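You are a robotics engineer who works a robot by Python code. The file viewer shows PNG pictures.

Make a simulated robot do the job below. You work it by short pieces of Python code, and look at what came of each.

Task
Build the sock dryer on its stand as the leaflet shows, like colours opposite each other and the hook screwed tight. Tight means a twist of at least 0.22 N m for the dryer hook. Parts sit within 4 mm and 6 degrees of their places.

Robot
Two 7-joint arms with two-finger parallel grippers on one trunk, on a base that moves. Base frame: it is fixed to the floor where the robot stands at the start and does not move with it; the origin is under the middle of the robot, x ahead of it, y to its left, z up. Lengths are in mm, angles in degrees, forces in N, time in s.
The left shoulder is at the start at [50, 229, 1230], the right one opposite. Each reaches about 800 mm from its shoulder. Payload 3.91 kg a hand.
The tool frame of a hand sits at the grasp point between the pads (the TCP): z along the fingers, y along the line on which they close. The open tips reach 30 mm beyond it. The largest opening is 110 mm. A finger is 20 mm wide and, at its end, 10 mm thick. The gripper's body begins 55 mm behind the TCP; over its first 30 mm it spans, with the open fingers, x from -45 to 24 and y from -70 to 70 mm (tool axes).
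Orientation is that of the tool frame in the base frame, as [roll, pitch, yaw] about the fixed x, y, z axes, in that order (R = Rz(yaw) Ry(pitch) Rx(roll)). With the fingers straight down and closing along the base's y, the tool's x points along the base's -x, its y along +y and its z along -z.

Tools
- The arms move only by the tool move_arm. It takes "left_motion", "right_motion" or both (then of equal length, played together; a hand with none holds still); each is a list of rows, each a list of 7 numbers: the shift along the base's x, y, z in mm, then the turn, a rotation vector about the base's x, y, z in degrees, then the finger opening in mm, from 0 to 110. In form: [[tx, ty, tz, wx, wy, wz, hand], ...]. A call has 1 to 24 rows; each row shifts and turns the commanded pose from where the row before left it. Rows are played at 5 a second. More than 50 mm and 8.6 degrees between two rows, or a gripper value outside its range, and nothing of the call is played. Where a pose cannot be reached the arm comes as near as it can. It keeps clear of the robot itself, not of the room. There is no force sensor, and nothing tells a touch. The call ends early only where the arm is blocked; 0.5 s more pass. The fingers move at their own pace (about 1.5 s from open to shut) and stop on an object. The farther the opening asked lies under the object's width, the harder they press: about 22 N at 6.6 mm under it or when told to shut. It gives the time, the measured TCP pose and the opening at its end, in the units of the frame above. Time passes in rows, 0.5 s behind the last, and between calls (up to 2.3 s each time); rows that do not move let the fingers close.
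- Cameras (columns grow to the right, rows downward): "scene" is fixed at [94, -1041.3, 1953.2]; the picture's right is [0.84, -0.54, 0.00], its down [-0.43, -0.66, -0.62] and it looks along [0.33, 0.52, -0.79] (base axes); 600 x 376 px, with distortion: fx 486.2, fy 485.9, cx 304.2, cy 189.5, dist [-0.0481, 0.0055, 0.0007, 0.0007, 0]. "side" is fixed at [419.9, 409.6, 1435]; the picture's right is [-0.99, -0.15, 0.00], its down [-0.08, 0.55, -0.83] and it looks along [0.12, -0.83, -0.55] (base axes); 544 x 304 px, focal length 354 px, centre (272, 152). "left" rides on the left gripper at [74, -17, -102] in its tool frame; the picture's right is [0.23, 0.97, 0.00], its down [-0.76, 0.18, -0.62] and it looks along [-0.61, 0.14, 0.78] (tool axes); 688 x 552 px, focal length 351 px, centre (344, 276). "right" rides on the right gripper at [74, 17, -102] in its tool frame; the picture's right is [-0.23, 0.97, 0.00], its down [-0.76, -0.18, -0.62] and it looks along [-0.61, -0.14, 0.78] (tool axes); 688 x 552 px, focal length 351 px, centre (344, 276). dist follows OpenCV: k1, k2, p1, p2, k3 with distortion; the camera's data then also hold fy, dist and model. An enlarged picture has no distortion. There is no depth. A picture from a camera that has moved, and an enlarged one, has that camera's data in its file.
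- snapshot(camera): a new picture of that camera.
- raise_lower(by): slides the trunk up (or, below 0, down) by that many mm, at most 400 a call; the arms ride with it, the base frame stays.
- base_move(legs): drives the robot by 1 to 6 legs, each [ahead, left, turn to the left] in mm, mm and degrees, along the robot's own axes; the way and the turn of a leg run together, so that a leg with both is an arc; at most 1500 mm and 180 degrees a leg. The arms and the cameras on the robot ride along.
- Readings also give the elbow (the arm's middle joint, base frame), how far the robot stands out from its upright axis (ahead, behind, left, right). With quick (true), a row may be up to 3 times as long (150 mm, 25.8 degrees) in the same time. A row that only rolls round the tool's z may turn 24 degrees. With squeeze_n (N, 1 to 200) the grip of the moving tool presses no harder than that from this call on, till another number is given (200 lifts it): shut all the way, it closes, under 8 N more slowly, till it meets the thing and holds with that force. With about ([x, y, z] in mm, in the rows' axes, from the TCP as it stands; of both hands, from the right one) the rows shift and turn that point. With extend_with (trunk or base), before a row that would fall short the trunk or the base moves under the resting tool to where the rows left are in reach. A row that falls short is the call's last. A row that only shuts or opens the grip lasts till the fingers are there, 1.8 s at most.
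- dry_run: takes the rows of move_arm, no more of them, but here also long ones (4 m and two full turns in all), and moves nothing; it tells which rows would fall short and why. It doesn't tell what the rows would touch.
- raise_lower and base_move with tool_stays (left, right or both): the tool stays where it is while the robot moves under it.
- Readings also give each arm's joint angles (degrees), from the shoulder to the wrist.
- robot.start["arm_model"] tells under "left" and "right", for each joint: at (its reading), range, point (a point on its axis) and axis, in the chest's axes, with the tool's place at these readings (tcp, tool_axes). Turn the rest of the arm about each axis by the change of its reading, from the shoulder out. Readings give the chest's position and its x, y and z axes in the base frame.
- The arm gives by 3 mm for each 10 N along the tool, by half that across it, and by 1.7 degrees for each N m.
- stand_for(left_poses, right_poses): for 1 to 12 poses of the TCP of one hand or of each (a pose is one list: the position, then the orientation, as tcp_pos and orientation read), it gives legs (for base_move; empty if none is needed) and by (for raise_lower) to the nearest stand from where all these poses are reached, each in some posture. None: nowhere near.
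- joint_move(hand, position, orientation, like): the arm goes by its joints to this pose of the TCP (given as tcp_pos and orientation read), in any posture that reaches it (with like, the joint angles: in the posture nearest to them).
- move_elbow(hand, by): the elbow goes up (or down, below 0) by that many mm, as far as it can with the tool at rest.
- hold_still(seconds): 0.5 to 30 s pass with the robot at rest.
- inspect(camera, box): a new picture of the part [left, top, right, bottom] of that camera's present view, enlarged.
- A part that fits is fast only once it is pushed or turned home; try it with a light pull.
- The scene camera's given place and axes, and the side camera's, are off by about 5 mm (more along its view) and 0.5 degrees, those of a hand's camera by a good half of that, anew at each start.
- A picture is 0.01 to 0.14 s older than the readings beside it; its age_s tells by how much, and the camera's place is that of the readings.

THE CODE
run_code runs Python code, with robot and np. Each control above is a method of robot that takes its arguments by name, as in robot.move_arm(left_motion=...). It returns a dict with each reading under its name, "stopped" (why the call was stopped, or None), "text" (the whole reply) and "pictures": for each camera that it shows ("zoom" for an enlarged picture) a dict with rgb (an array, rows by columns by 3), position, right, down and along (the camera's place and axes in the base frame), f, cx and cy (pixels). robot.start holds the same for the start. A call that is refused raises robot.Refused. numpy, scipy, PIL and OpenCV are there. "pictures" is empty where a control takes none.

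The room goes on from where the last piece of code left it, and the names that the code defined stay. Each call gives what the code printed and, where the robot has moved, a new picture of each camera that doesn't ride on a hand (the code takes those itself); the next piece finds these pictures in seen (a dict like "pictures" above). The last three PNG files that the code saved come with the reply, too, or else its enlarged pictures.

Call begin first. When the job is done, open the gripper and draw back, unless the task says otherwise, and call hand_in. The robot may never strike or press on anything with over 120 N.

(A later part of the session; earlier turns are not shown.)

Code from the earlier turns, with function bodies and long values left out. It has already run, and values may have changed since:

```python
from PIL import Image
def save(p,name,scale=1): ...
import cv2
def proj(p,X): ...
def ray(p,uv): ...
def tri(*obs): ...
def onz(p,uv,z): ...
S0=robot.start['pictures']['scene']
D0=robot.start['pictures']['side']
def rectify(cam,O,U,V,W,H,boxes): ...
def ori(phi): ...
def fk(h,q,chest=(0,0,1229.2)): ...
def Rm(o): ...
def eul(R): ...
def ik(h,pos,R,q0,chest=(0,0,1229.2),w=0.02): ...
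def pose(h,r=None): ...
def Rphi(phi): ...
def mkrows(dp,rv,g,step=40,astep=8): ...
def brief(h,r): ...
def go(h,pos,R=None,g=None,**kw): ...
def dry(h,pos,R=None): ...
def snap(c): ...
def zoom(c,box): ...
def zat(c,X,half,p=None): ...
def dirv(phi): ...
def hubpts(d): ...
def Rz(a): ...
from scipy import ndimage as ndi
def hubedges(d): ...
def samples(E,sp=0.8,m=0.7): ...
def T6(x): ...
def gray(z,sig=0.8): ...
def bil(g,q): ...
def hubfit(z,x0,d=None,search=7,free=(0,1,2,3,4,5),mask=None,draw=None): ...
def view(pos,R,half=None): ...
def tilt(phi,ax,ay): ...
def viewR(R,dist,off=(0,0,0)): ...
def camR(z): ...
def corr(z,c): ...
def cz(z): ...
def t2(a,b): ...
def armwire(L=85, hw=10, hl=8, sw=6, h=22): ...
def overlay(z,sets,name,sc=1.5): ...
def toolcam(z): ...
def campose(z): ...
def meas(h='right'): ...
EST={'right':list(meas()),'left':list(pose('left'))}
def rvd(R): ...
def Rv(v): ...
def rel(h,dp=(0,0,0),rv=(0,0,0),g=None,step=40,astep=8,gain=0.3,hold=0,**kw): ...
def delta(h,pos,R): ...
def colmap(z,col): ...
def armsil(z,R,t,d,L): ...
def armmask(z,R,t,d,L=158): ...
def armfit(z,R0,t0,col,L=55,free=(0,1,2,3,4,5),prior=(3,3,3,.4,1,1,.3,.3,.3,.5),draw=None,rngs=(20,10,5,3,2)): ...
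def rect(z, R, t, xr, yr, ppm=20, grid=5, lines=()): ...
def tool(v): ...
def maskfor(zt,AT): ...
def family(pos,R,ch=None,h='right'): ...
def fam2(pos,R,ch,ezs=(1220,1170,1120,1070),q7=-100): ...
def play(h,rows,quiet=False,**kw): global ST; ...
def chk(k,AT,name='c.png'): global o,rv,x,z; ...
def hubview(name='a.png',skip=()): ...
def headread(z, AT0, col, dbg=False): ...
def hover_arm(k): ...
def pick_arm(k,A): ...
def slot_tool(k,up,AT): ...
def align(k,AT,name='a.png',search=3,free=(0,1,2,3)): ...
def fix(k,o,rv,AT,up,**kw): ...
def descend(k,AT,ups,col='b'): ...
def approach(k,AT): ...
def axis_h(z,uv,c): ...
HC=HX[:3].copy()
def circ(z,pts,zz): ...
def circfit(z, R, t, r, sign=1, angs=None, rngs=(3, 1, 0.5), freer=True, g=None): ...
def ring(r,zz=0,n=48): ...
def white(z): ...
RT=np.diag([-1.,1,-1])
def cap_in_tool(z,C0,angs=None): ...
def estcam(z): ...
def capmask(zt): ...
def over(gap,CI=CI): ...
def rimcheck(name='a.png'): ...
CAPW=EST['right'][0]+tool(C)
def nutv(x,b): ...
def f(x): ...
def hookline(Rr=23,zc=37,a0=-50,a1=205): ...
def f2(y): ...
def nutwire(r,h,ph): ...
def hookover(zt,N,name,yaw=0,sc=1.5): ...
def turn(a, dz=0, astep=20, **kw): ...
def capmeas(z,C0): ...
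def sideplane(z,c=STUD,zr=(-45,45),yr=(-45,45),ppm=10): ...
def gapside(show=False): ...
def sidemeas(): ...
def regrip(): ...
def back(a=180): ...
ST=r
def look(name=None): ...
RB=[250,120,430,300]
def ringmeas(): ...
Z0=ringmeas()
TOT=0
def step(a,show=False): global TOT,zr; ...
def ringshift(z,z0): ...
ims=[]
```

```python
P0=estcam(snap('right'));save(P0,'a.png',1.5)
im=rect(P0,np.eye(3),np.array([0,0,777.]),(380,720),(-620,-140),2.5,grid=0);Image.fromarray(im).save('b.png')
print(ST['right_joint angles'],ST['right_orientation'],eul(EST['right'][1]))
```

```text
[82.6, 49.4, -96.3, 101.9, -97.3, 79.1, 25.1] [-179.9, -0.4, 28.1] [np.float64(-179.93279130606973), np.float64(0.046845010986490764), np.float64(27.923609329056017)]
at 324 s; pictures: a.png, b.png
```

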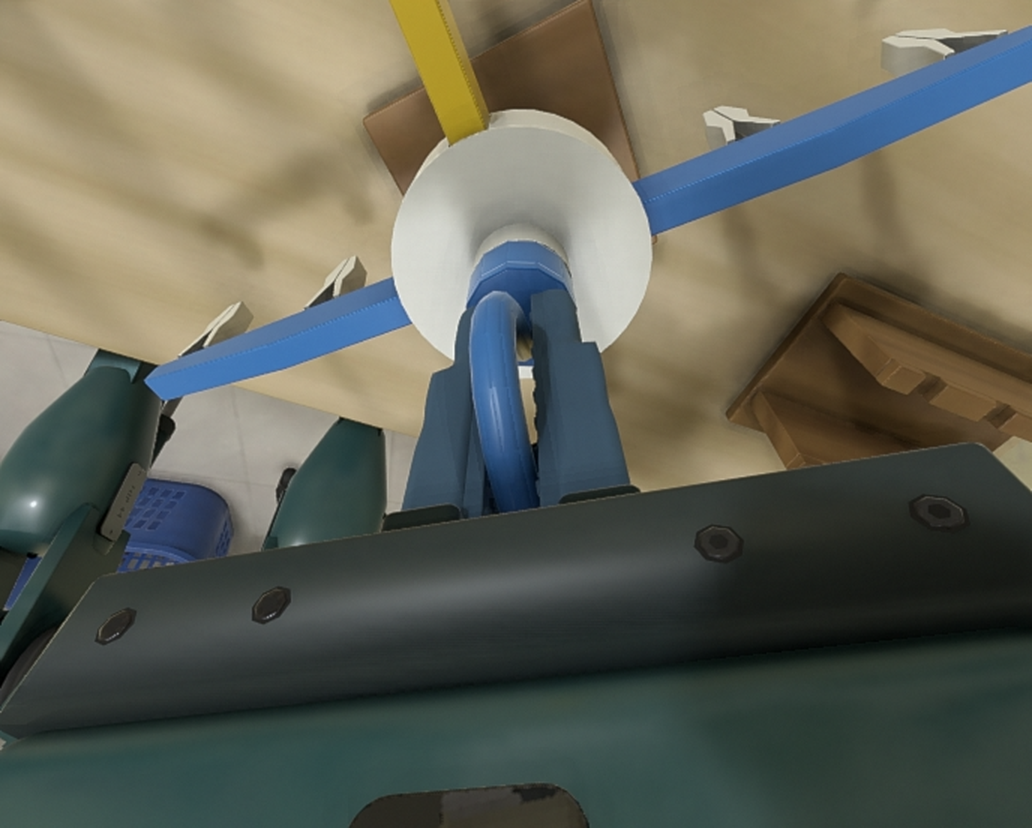

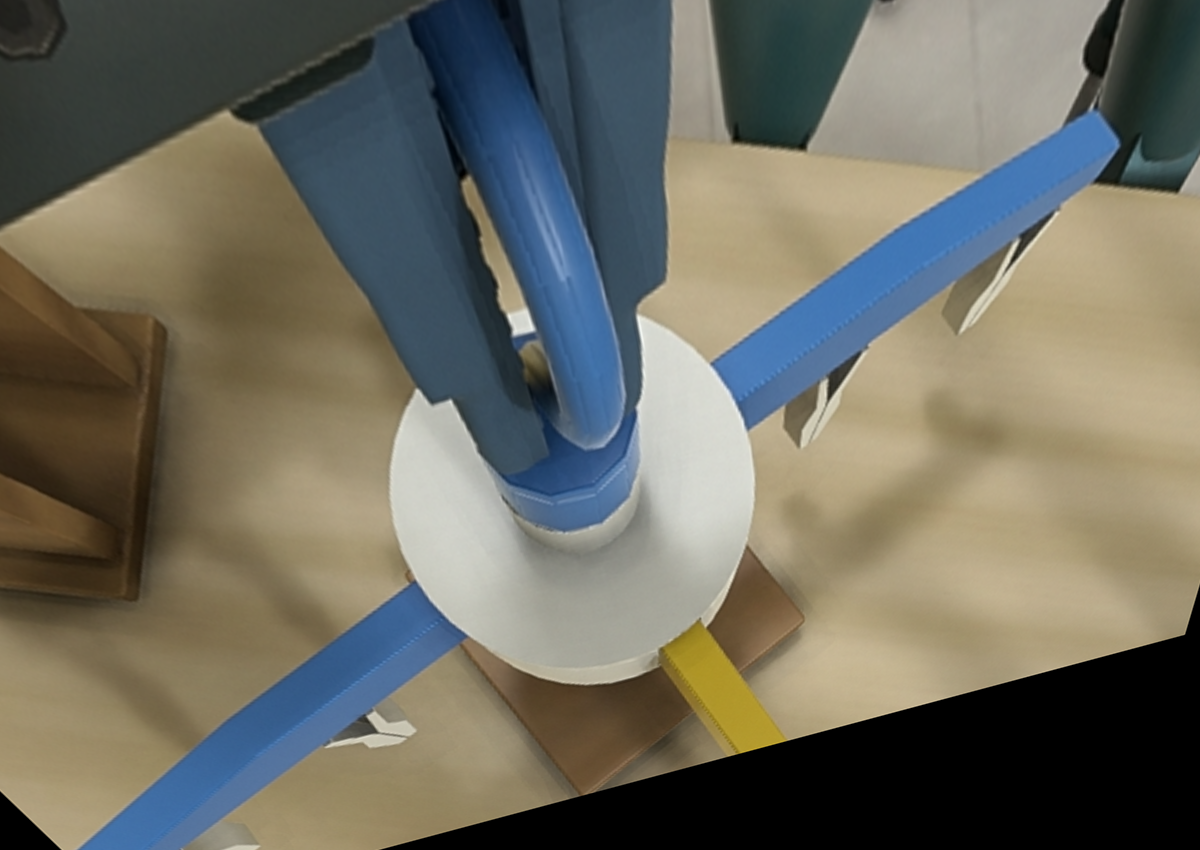

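```python
def feat(uv,zz): return onz(P0,np.array(uv)/1.5,zz)
F=[feat((364,120),787),feat((841,274),785),feat((727,417),785)]
def patch(z,f,h): return rect(z,np.eye(3),f,(-h,h),(-h,h),12,grid=0).astype(np.float32)
def grab():
    p=estcam(snap('right'));return [estcam(zat('right',f,45,p)) for f in F]
G0=grab()
def gm(im):
    c=(im[...,1]-.0*im[...,2]);return np.ascontiguousarray(ndi.gaussian_gradient_magnitude(c,2.5))
def lagmeas(G0):
    G=grab();D=[]
    for f,a,b in zip(F,G0,G):
        m=cv2.matchTemplate(gm(patch(b,f,18)),gm(patch(a,f,11)),cv2.TM_CCOEFF_NORMED);i,j=np.unravel_index(m.argmax(),m.shape)
        i=min(max(i,1),m.shape[0]-2);j=min(max(j,1),m.shape[1]-2)
        di=.5*(m[i-1,j]-m[i+1,j])/(m[i-1,j]-2*m[i,j]+m[i+1,j]);dj=.5*(m[i,j-1]-m[i,j+1])/(m[i,j-1]-2*m[i,j]+m[i,j+1])
        D.append([(i+di-84)/12,(j+dj-84)/12])
    D=np.array(D);P=np.array(F)[:,:2];P=P-P.mean(0);Dc=D-D.mean(0)
    th=(P[:,0]*Dc[:,1]-P[:,1]*Dc[:,0]).sum()/(P**2).sum()
    return -np.degrees(th),D
ST0=zoom('side',[215,170,272,202])
def standshift():
    a=ST0['rgb'].astype(np.float32);b=zoom('side',[215,170,272,202])['rgb'].astype(np.float32);out=[]
    for c in ((236,198.5),(219.5,178)):
        u,v=int((c[0]-215)*a.shape[1]/57),int((c[1]-170)*a.shape[0]/32)
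        m=cv2.matchTemplate(gm(b[max(v-32,0):v+32,u-40:u+40]),gm(a[max(v-32,0)+10:v+22,u-25:u+25]),cv2.TM_CCOEFF_NORMED);i,j=np.unravel_index(m.argmax(),m.shape);out.append((int(j-15),int(i-10)))
    return out
def step2(a):
    global TOT,zr
    turn(-a,dz=0,astep=1,gain=0,hold=1,quiet=True);TOT+=a
    zr=ringmeas();pm,Rm_=meas();l,D=lagmeas(G0);s_=ringshift(zr,Z0)
    print(TOT,'grip',ST['right_grip_width'],'lag by picture',round(l,2),'by reading',round(rvd(Rm_@EST['right'][1].T)[2],2),'ring',s_,'stand',standshift(),D.ravel())
    im=sidemeas();return l,s_[0]
print(lagmeas(G0))
step2(2);step2(2)
Image.fromarray(np.hstack([patch(a,f,18) for a,f in zip(G0,F)]).astype(np.uint8)).save('a.png');save(zr,'c.png')
```

```text
(np.float64(0.00019586067346069225), array([[ 0.,  0.],
       [ 0., -0.],
       [ 0., -0.]]))
184 grip 7.9 lag by picture -0.01 by reading 0.33 ring [-0.2, 0.73, 0.0, 0.69] stand [(0, 0), (0, 0)] [-0.1   0.05 -0.08 -0.04 -0.15 -0.09]
nut bottom 16.1 boss foot 30.700000000000003 gap 0.9 nut centre -1.0 arm tip [ 524.78 -249.84] heading 126.94
186 grip 7.9 lag by picture 0.02 by reading 0.47 ring [-0.3, 0.69, 0.0, 0.64] stand [(0, 0), (0, 0)] [-0.01  0.05 -0.09  0.06  0.    0.18]
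nut bottom 16.1 boss foot 30.700000000000003 gap 0.9 nut centre -1.1499999999999986 arm tip [ 524.81 -249.87] heading 126.93
at 325 s; pictures: scene, side, a.png, c.png
```

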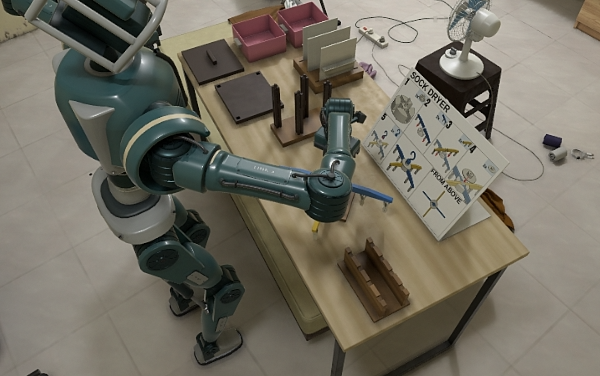

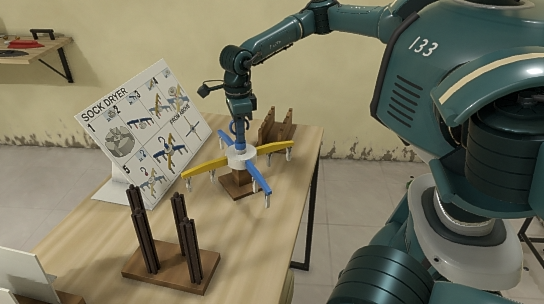

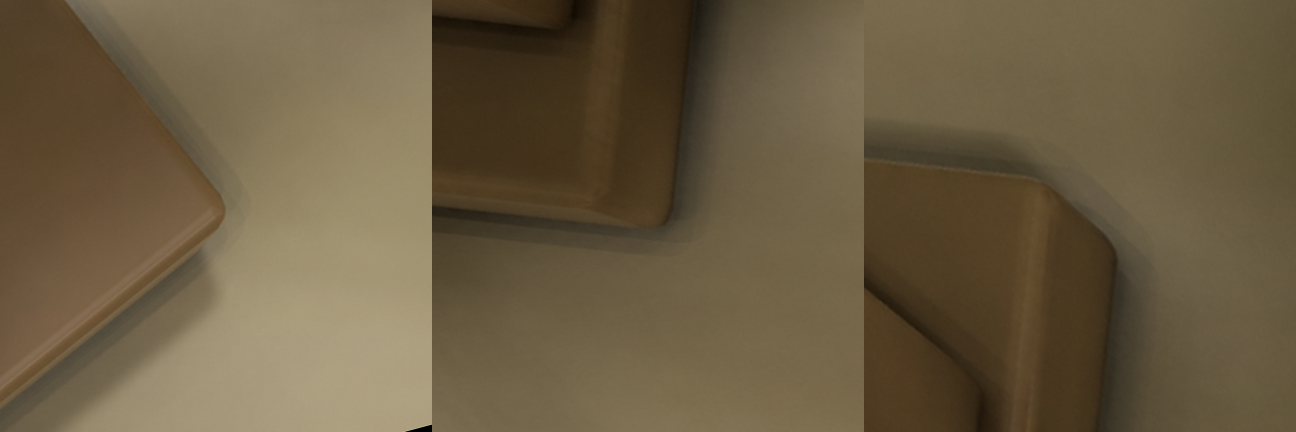

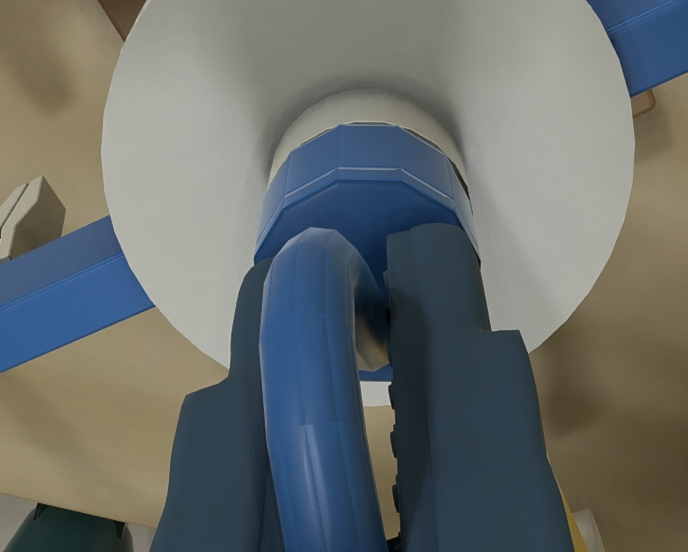

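```python
for i in range(6):
    l,sh=step2(3)
    if l>0.45 or abs(sh)>1.0 or ST['right_grip_width']>8.8: break
save(zr,'c.png')
```

```text
189 grip 7.9 lag by picture 0.01 by reading 0.4 ring [-0.35, 0.68, -0.05, 0.62] stand [(0, 0), (0, 0)] [-0.01 -0.02 -0.06 -0.18 -0.01 -0.07]
nut bottom 16.1 boss foot 30.6 gap 0.8 nut centre -1.1499999999999986 arm tip [ 524.88 -250.13] heading 126.97
192 grip 8.0 lag by picture -0.04 by reading 0.39 ring [-0.4, 0.64, -0.05, 0.58] stand [(0, 0), (0, 0)] [-0.2   0.05 -0.05 -0.15 -0.09 -0.21]
nut bottom 16.200000000000003 boss foot 30.700000000000003 gap 0.8 nut centre -1.1499999999999986 arm tip [ 525.01 -249.83] heading 126.87
195 grip 8.0 lag by picture -0.12 by reading 0.3 ring [-0.55, 0.63, -0.05, 0.54] stand [(0, 0), (0, 0)] [-0.45 -0.11  0.06 -0.53 -0.18 -0.84]
nut bottom 16.200000000000003 boss foot 30.700000000000003 gap 0.8 nut centre -1.1499999999999986 arm tip [ 525.01 -249.62] heading 126.82
198 grip 8.0 lag by picture 0.27 by reading 0.72 ring [-0.55, 0.62, -0.1, 0.54] stand [(0, 0), (0, 0)] [ 0.09  0.09 -1.25 -0.22 -1.24  0.23]
nut bottom 16.200000000000003 boss foot 30.700000000000003 gap 0.8 nut centre -1.1499999999999986 arm tip [ 525.1  -249.81] heading 126.84
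201 grip 8.0 lag by picture 0.27 by reading 0.56 ring [-0.6, 0.61, -0.1, 0.54] stand [(0, 0), (0, 0)] [ 0.01  0.15 -1.33 -0.29 -1.44  0.09]
nut bottom 16.200000000000003 boss foot 30.6 gap 0.7 nut centre -0.8500000000000014 arm tip [ 525.13 -249.62] heading 126.79
204 grip 8.1 lag by picture 0.23 by reading 0.73 ring [-0.7, 0.6, -0.15, 0.54] stand [(0, 0), (0, 0)] [-0.13  0.19 -1.29 -0.53 -1.61 -0.32]
nut bottom 16.200000000000003 boss foot 30.700000000000003 gap 0.8 nut centre -0.6999999999999993 arm tip [ 525.21 -249.56] heading 126.75
at 331 s; pictures: scene, side, c.png
```

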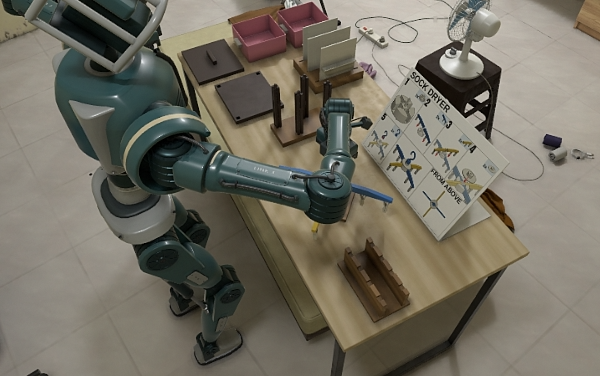

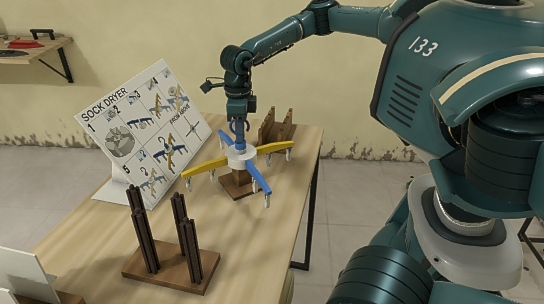

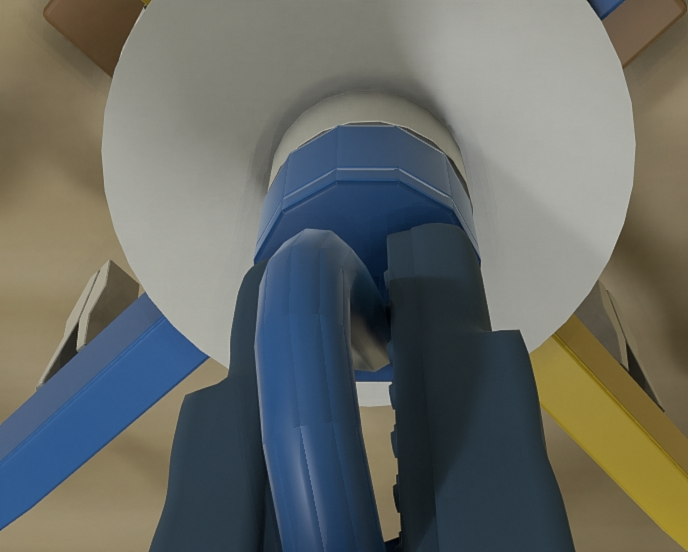

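```python
for i in range(3):
    l,sh=step2(3)
    if l>0.6 or abs(sh)>1.3 or ST['right_grip_width']>9: break
save(zr,'c.png')
G1=grab();y1=rvd(meas()[1]@EST['right'][1].T);q1=ST['right_joint angles']
Image.fromarray(np.hstack([patch(a,f,18) for a,f in zip(G1,F)]).astype(np.uint8)).save('a.png')
```

```text
207 grip 8.1 lag by picture 0.27 by reading 0.53 ring [-0.8, 0.59, -0.15, 0.52] stand [(0, 0), (0, 0)] [-0.24  0.18 -1.59 -0.73 -2.02 -0.54]
nut bottom 16.200000000000003 boss foot 30.700000000000003 gap 0.8 nut centre -0.6999999999999993 arm tip [ 525.19 -249.34] heading 126.71
210 grip 8.0 lag by picture 0.29 by reading 0.75 ring [-0.9, 0.56, 0.2, 0.48] stand [(0, 0), (0, 0)] [-0.12  0.22 -1.65 -0.74 -1.92 -0.4 ]
nut bottom 16.200000000000003 boss foot 30.700000000000003 gap 0.8 nut centre -0.75 arm tip [ 525.24 -249.35] heading 126.7
213 grip 8.1 lag by picture 0.3 by reading 0.69 ring [-1.1, 0.53, 0.2, 0.45] stand [(0, 0), (0, 0)] [ 0.02  0.34 -1.61 -0.56 -1.59 -0.07]
nut bottom 16.1 boss foot 30.700000000000003 gap 0.9 nut centre -0.8999999999999986 arm tip [ 525.41 -249.54] heading 126.69
at 334 s; pictures: scene, side, c.png, a.png
```

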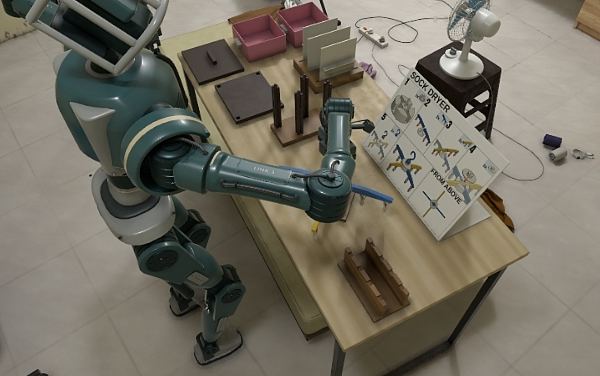

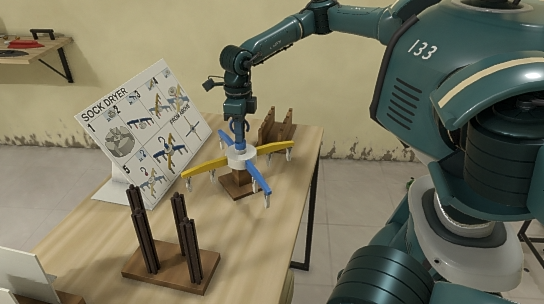

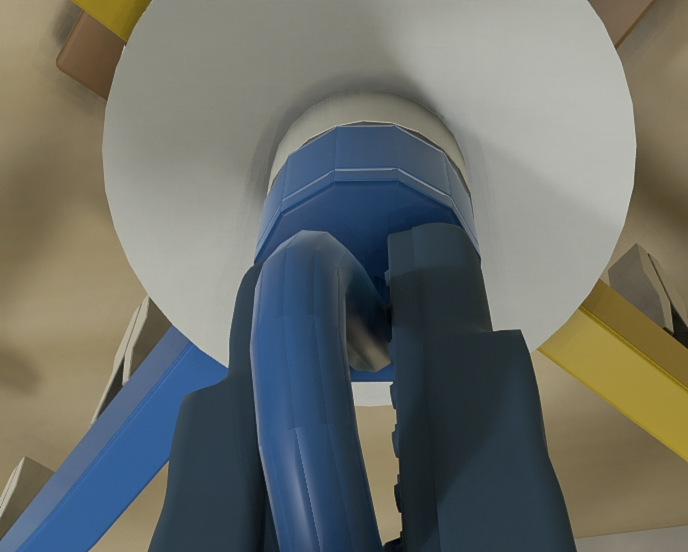

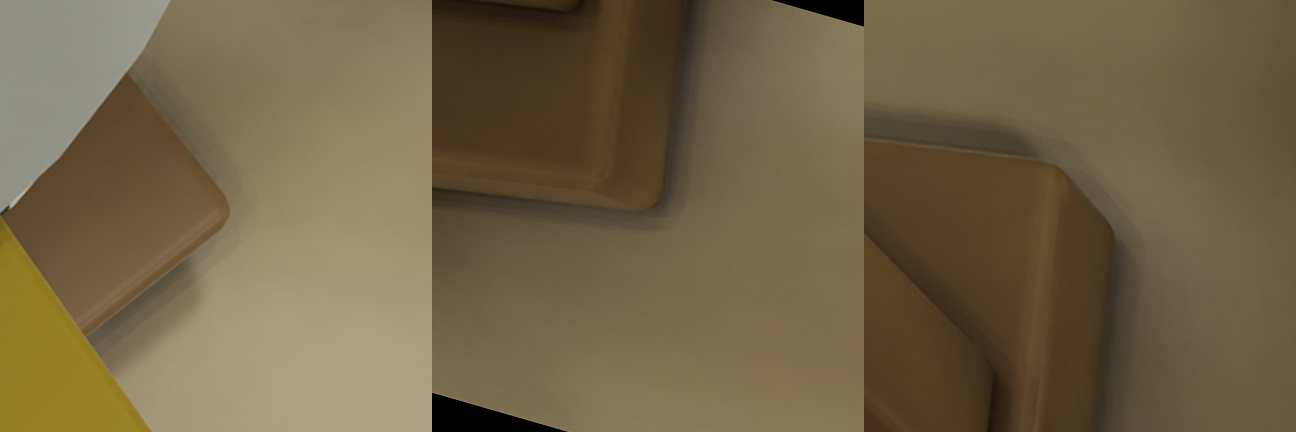

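```python
rel('right',g=24,gain=0,hold=2,quiet=True)
l,D=lagmeas(G1);print('spring by picture',l,D.ravel(),'by reading',rvd(meas()[1]@EST['right'][1].T)-y1,q1,ST['right_joint angles'])
print('vs 182',lagmeas(G0)[0])
zr2=ringmeas();print(ringshift(zr2,Z0));save(zr2,'c.png');sidemeas();C,z=look()
```

```text
spring by picture -0.830490689587438 [-2.67 -0.43  1.24 -0.37  1.16 -1.65] by reading [-0.02  0.08 -0.59] [83.5, 49.2, -96.6, 102.0, -96.8, 79.5, 55.9] [83.4, 49.0, -96.5, 101.8, -96.8, 79.6, 56.3]
vs 182 -0.4807448670804276
[-0.3, 0.3, -2.6, 0.01]
nut bottom 16.200000000000003 boss foot 30.700000000000003 gap 0.8 nut centre -0.6999999999999993 arm tip [ 523.68 -250.56] heading 127.4
   cap top in tool [-1.82  0.76 55.89] 86 0.046 read [623.0, -377.2, 963.7] chest z 1238.8 grip 24.3
at 335 s; pictures: scene, side, c.png
```

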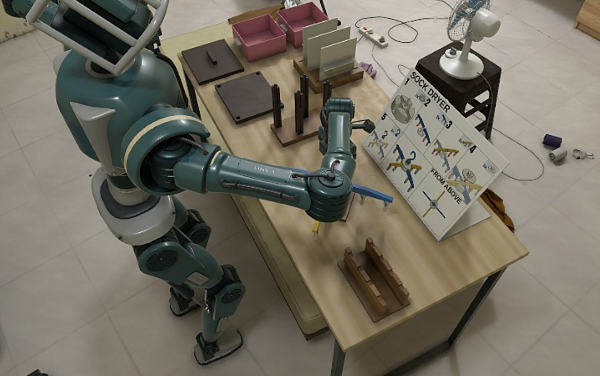

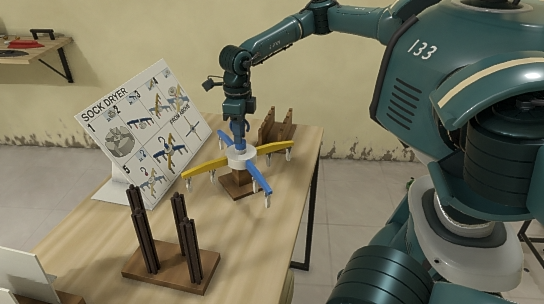

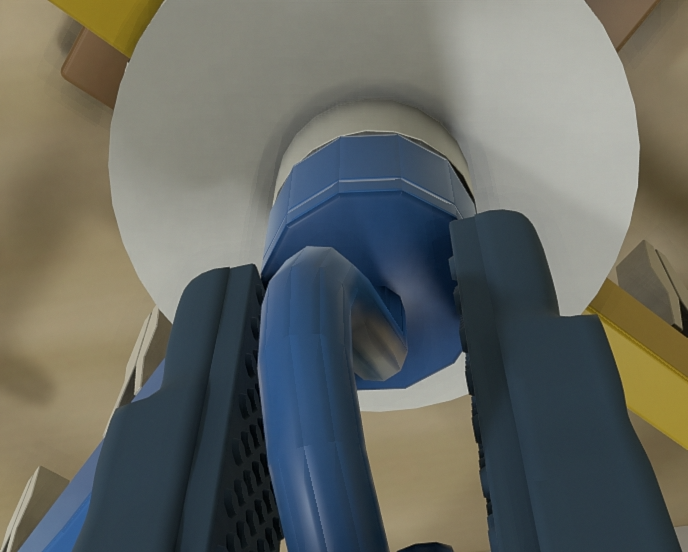

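```python
rel('right',g=80,gain=0,quiet=True)
EST['right']=list(meas())
rel('right',(0,0,125),step=15)
go('right',(560,-400,1120),Rphi(-10),g=110)
p=cz(snap('right'));z=cz(zat('right',HC,230,p));save(z,'a.png',1.5)
save(zoom('side',[175,100,305,215]),'b.png',2)
```

```text
right t 338.3 pos [623.5, -378.8, 1088.1] ori [180.0, -0.1, -3.0] grip 79.8 q [94.8, 50.1, -87.9, 103.2, -85.7, 94.8, 56.1] elb [428.4, -609.2, 1253.9]  
   est [ 622.5  -377.77 1088.72] [179.98  -0.13  -2.97] meas-cmd [ 0.57 -1.91 -1.88] [0.   0.02 0.01]
right t 343.1 pos [561.0, -398.1, 1119.6] ori [-179.6, -0.1, 169.9] grip 110.1 q [94.9, 59.1, -80.5, 116.4, -81.6, 101.6, -111.8] elb [388.2, -634.1, 1246.6]  
   est [ 560.33 -399.58 1119.69] [-179.88   -0.05  169.96] meas-cmd [ 1.11  1.39 -1.03] [-0.36  0.22 -0.14]
at 343 s; pictures: scene, side, a.png, b.png
```

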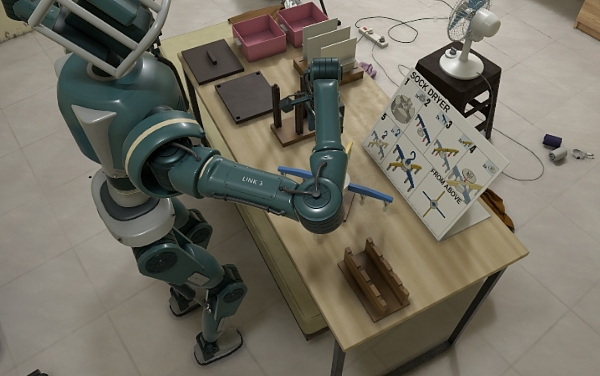

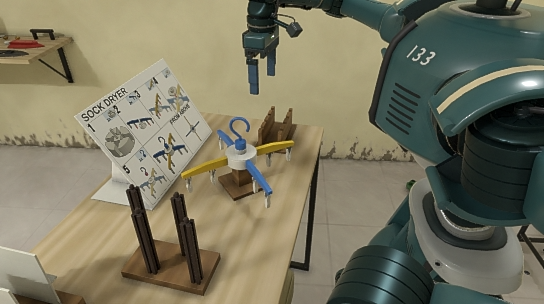

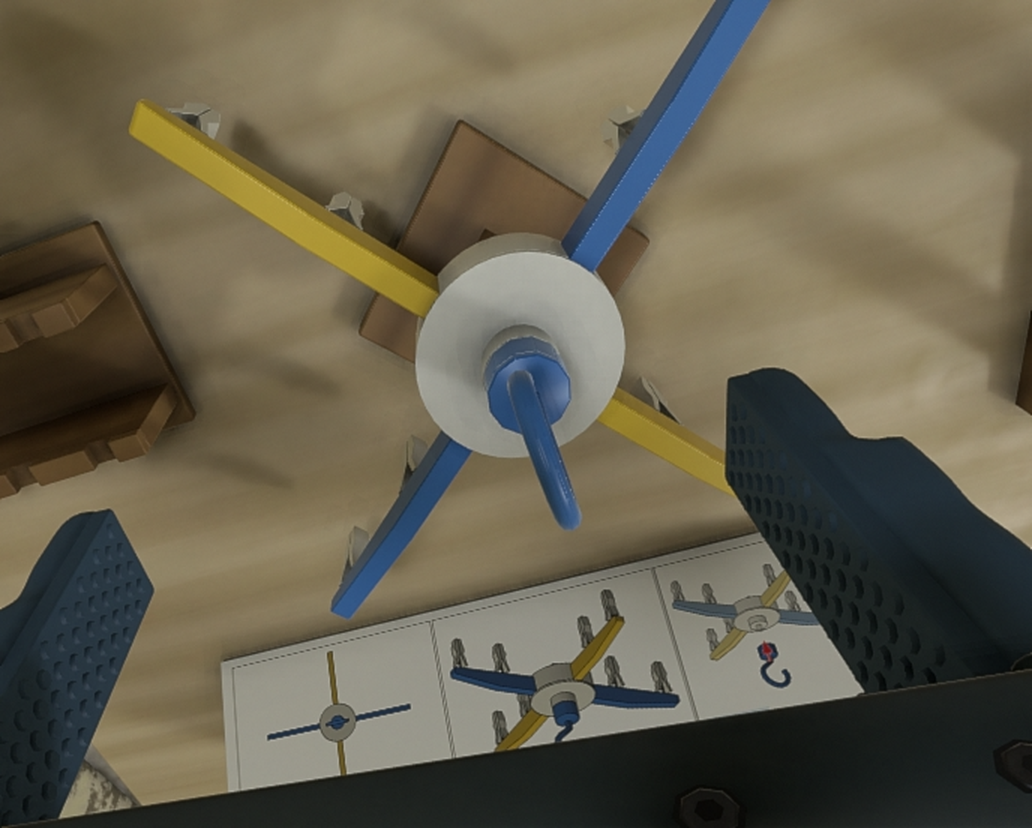

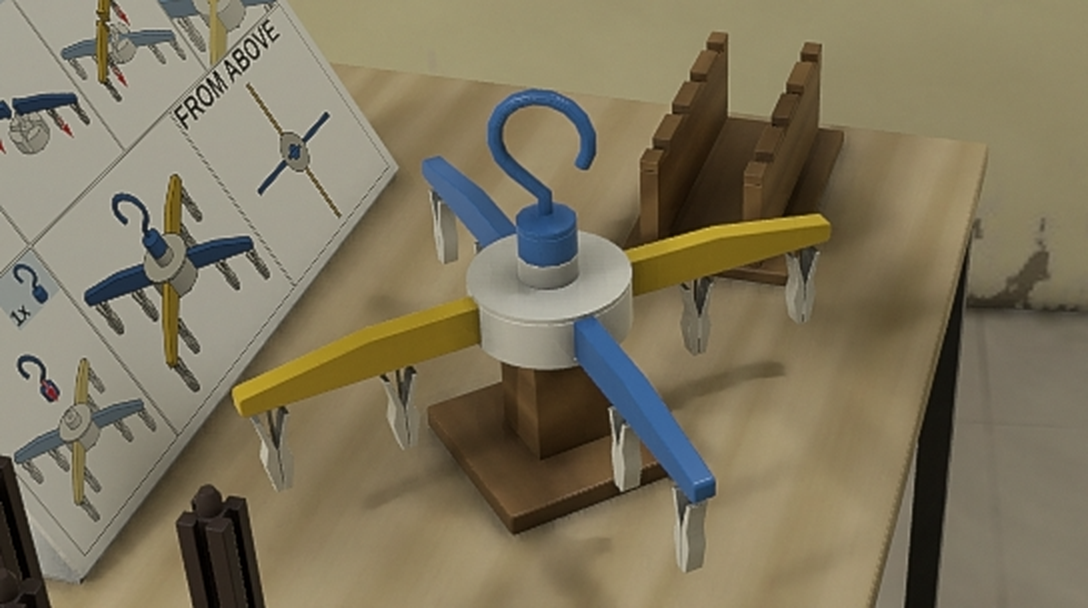

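```python
tips={'blue far':(340,617),'yellow near':(135,115)}
for k,uv in tips.items():
    P=onz(z,np.array(uv)/1.5,882);d=P-CAPW;print(k,'radius',round(np.hypot(*d[:2]),1),'heading',round(np.degrees(np.arctan2(d[1],d[0])),1))
go('right',(450,-520,1120),Rphi(-10),g=110)
r=robot.hold_still(seconds=2);ST=r
a=snap('scene');b=snap('side')
Image.fromarray(np.vstack([np.hstack([S0['rgb'],a['rgb']])])).resize((1800,564),Image.LANCZOS).save('a.png')
Image.fromarray(np.hstack([D0['rgb'],b['rgb']])).resize((1632,456),Image.LANCZOS).save('b.png')
save(zoom('side',[215,112,265,178]),'c.png',2);sidemeas();
```

```text
blue far radius 167.1 heading -52.7
yellow near radius 167.1 heading -143.5
right t 344.6 pos [449.3, -519.2, 1119.9] ori [-180.0, -0.2, 169.7] grip 110.1 q [93.8, 93.6, -75.5, 132.0, -77.5, 103.8, -130.0] elb [213.3, -687.2, 1236.2]  
   est [ 449.67 -519.84 1119.82] [179.99  -0.08 169.91] meas-cmd [-1.08  0.53 -0.61] [ 0.08  0.25 -0.3 ]
nut bottom 16.200000000000003 boss foot 30.700000000000003 gap 0.8 nut centre -0.6499999999999986 arm tip [ 523.68 -250.56] heading 127.4
at 347 s; pictures: scene, side, a.png, b.png, c.png
```

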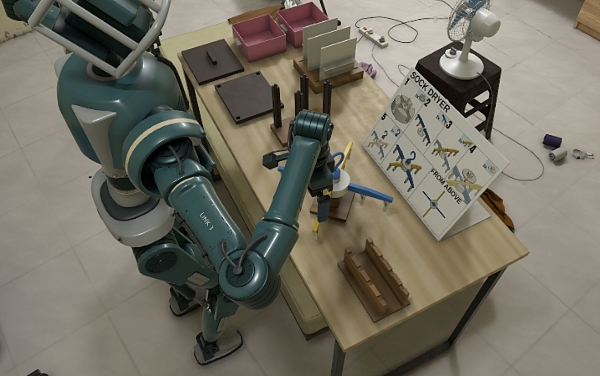

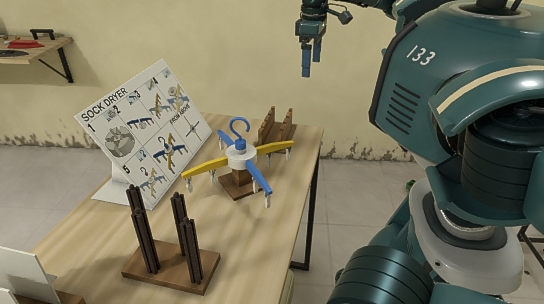

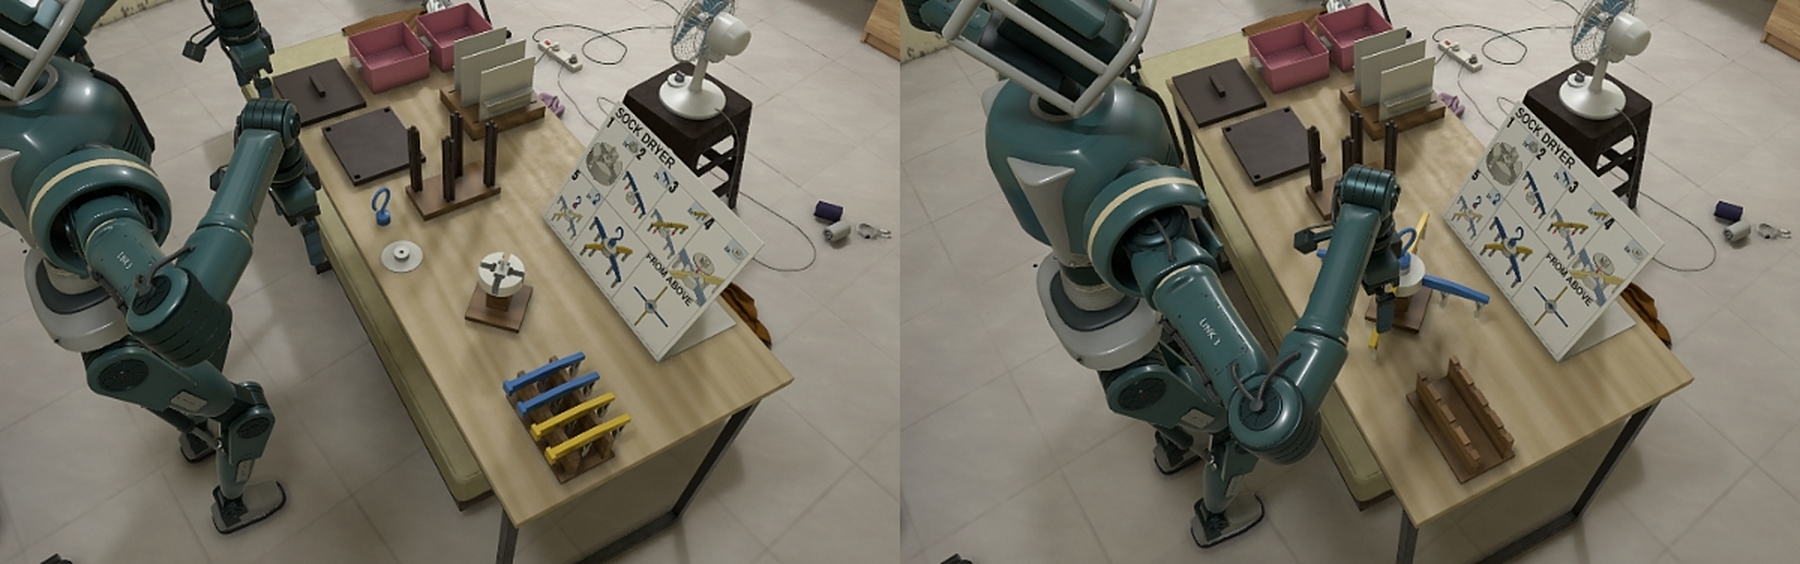

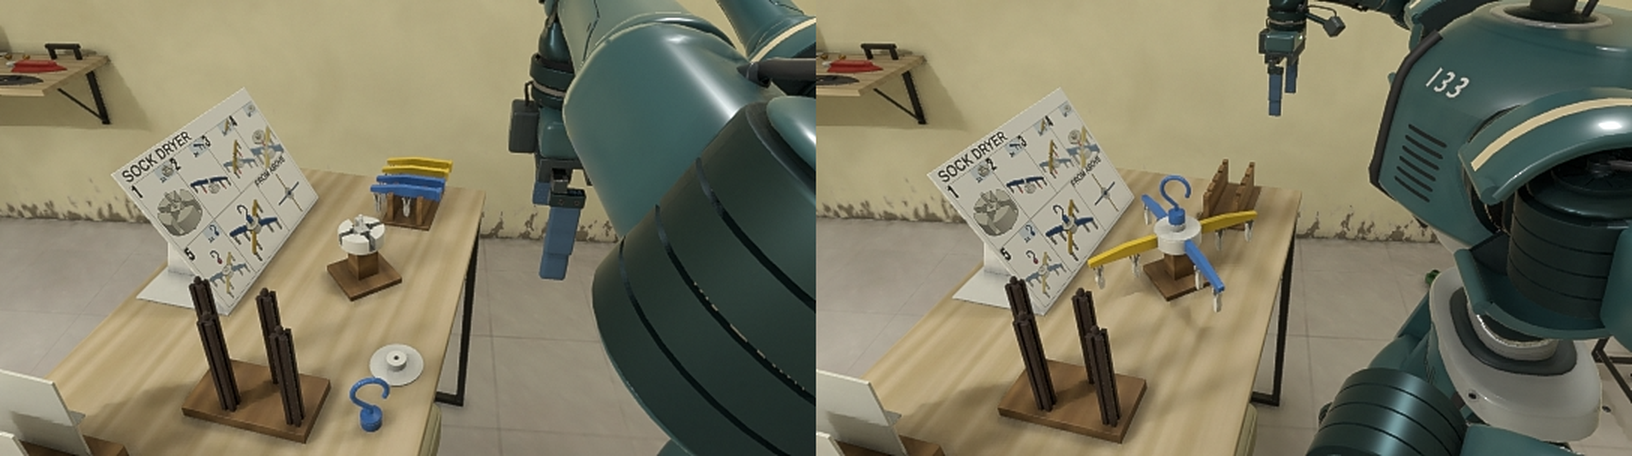

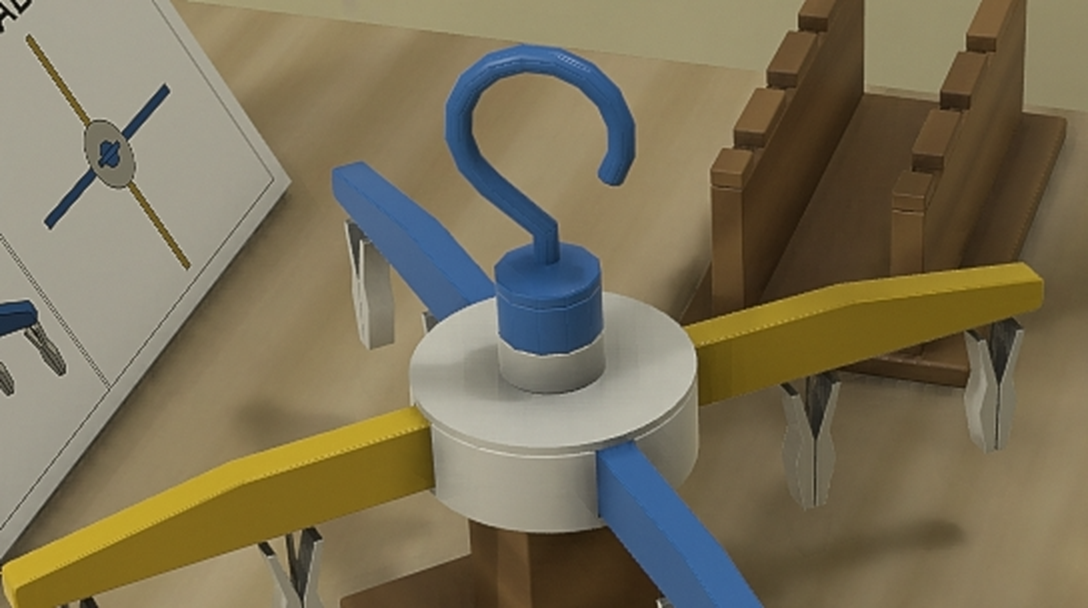

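Request:
hand_in()

```text
Handed in.
```

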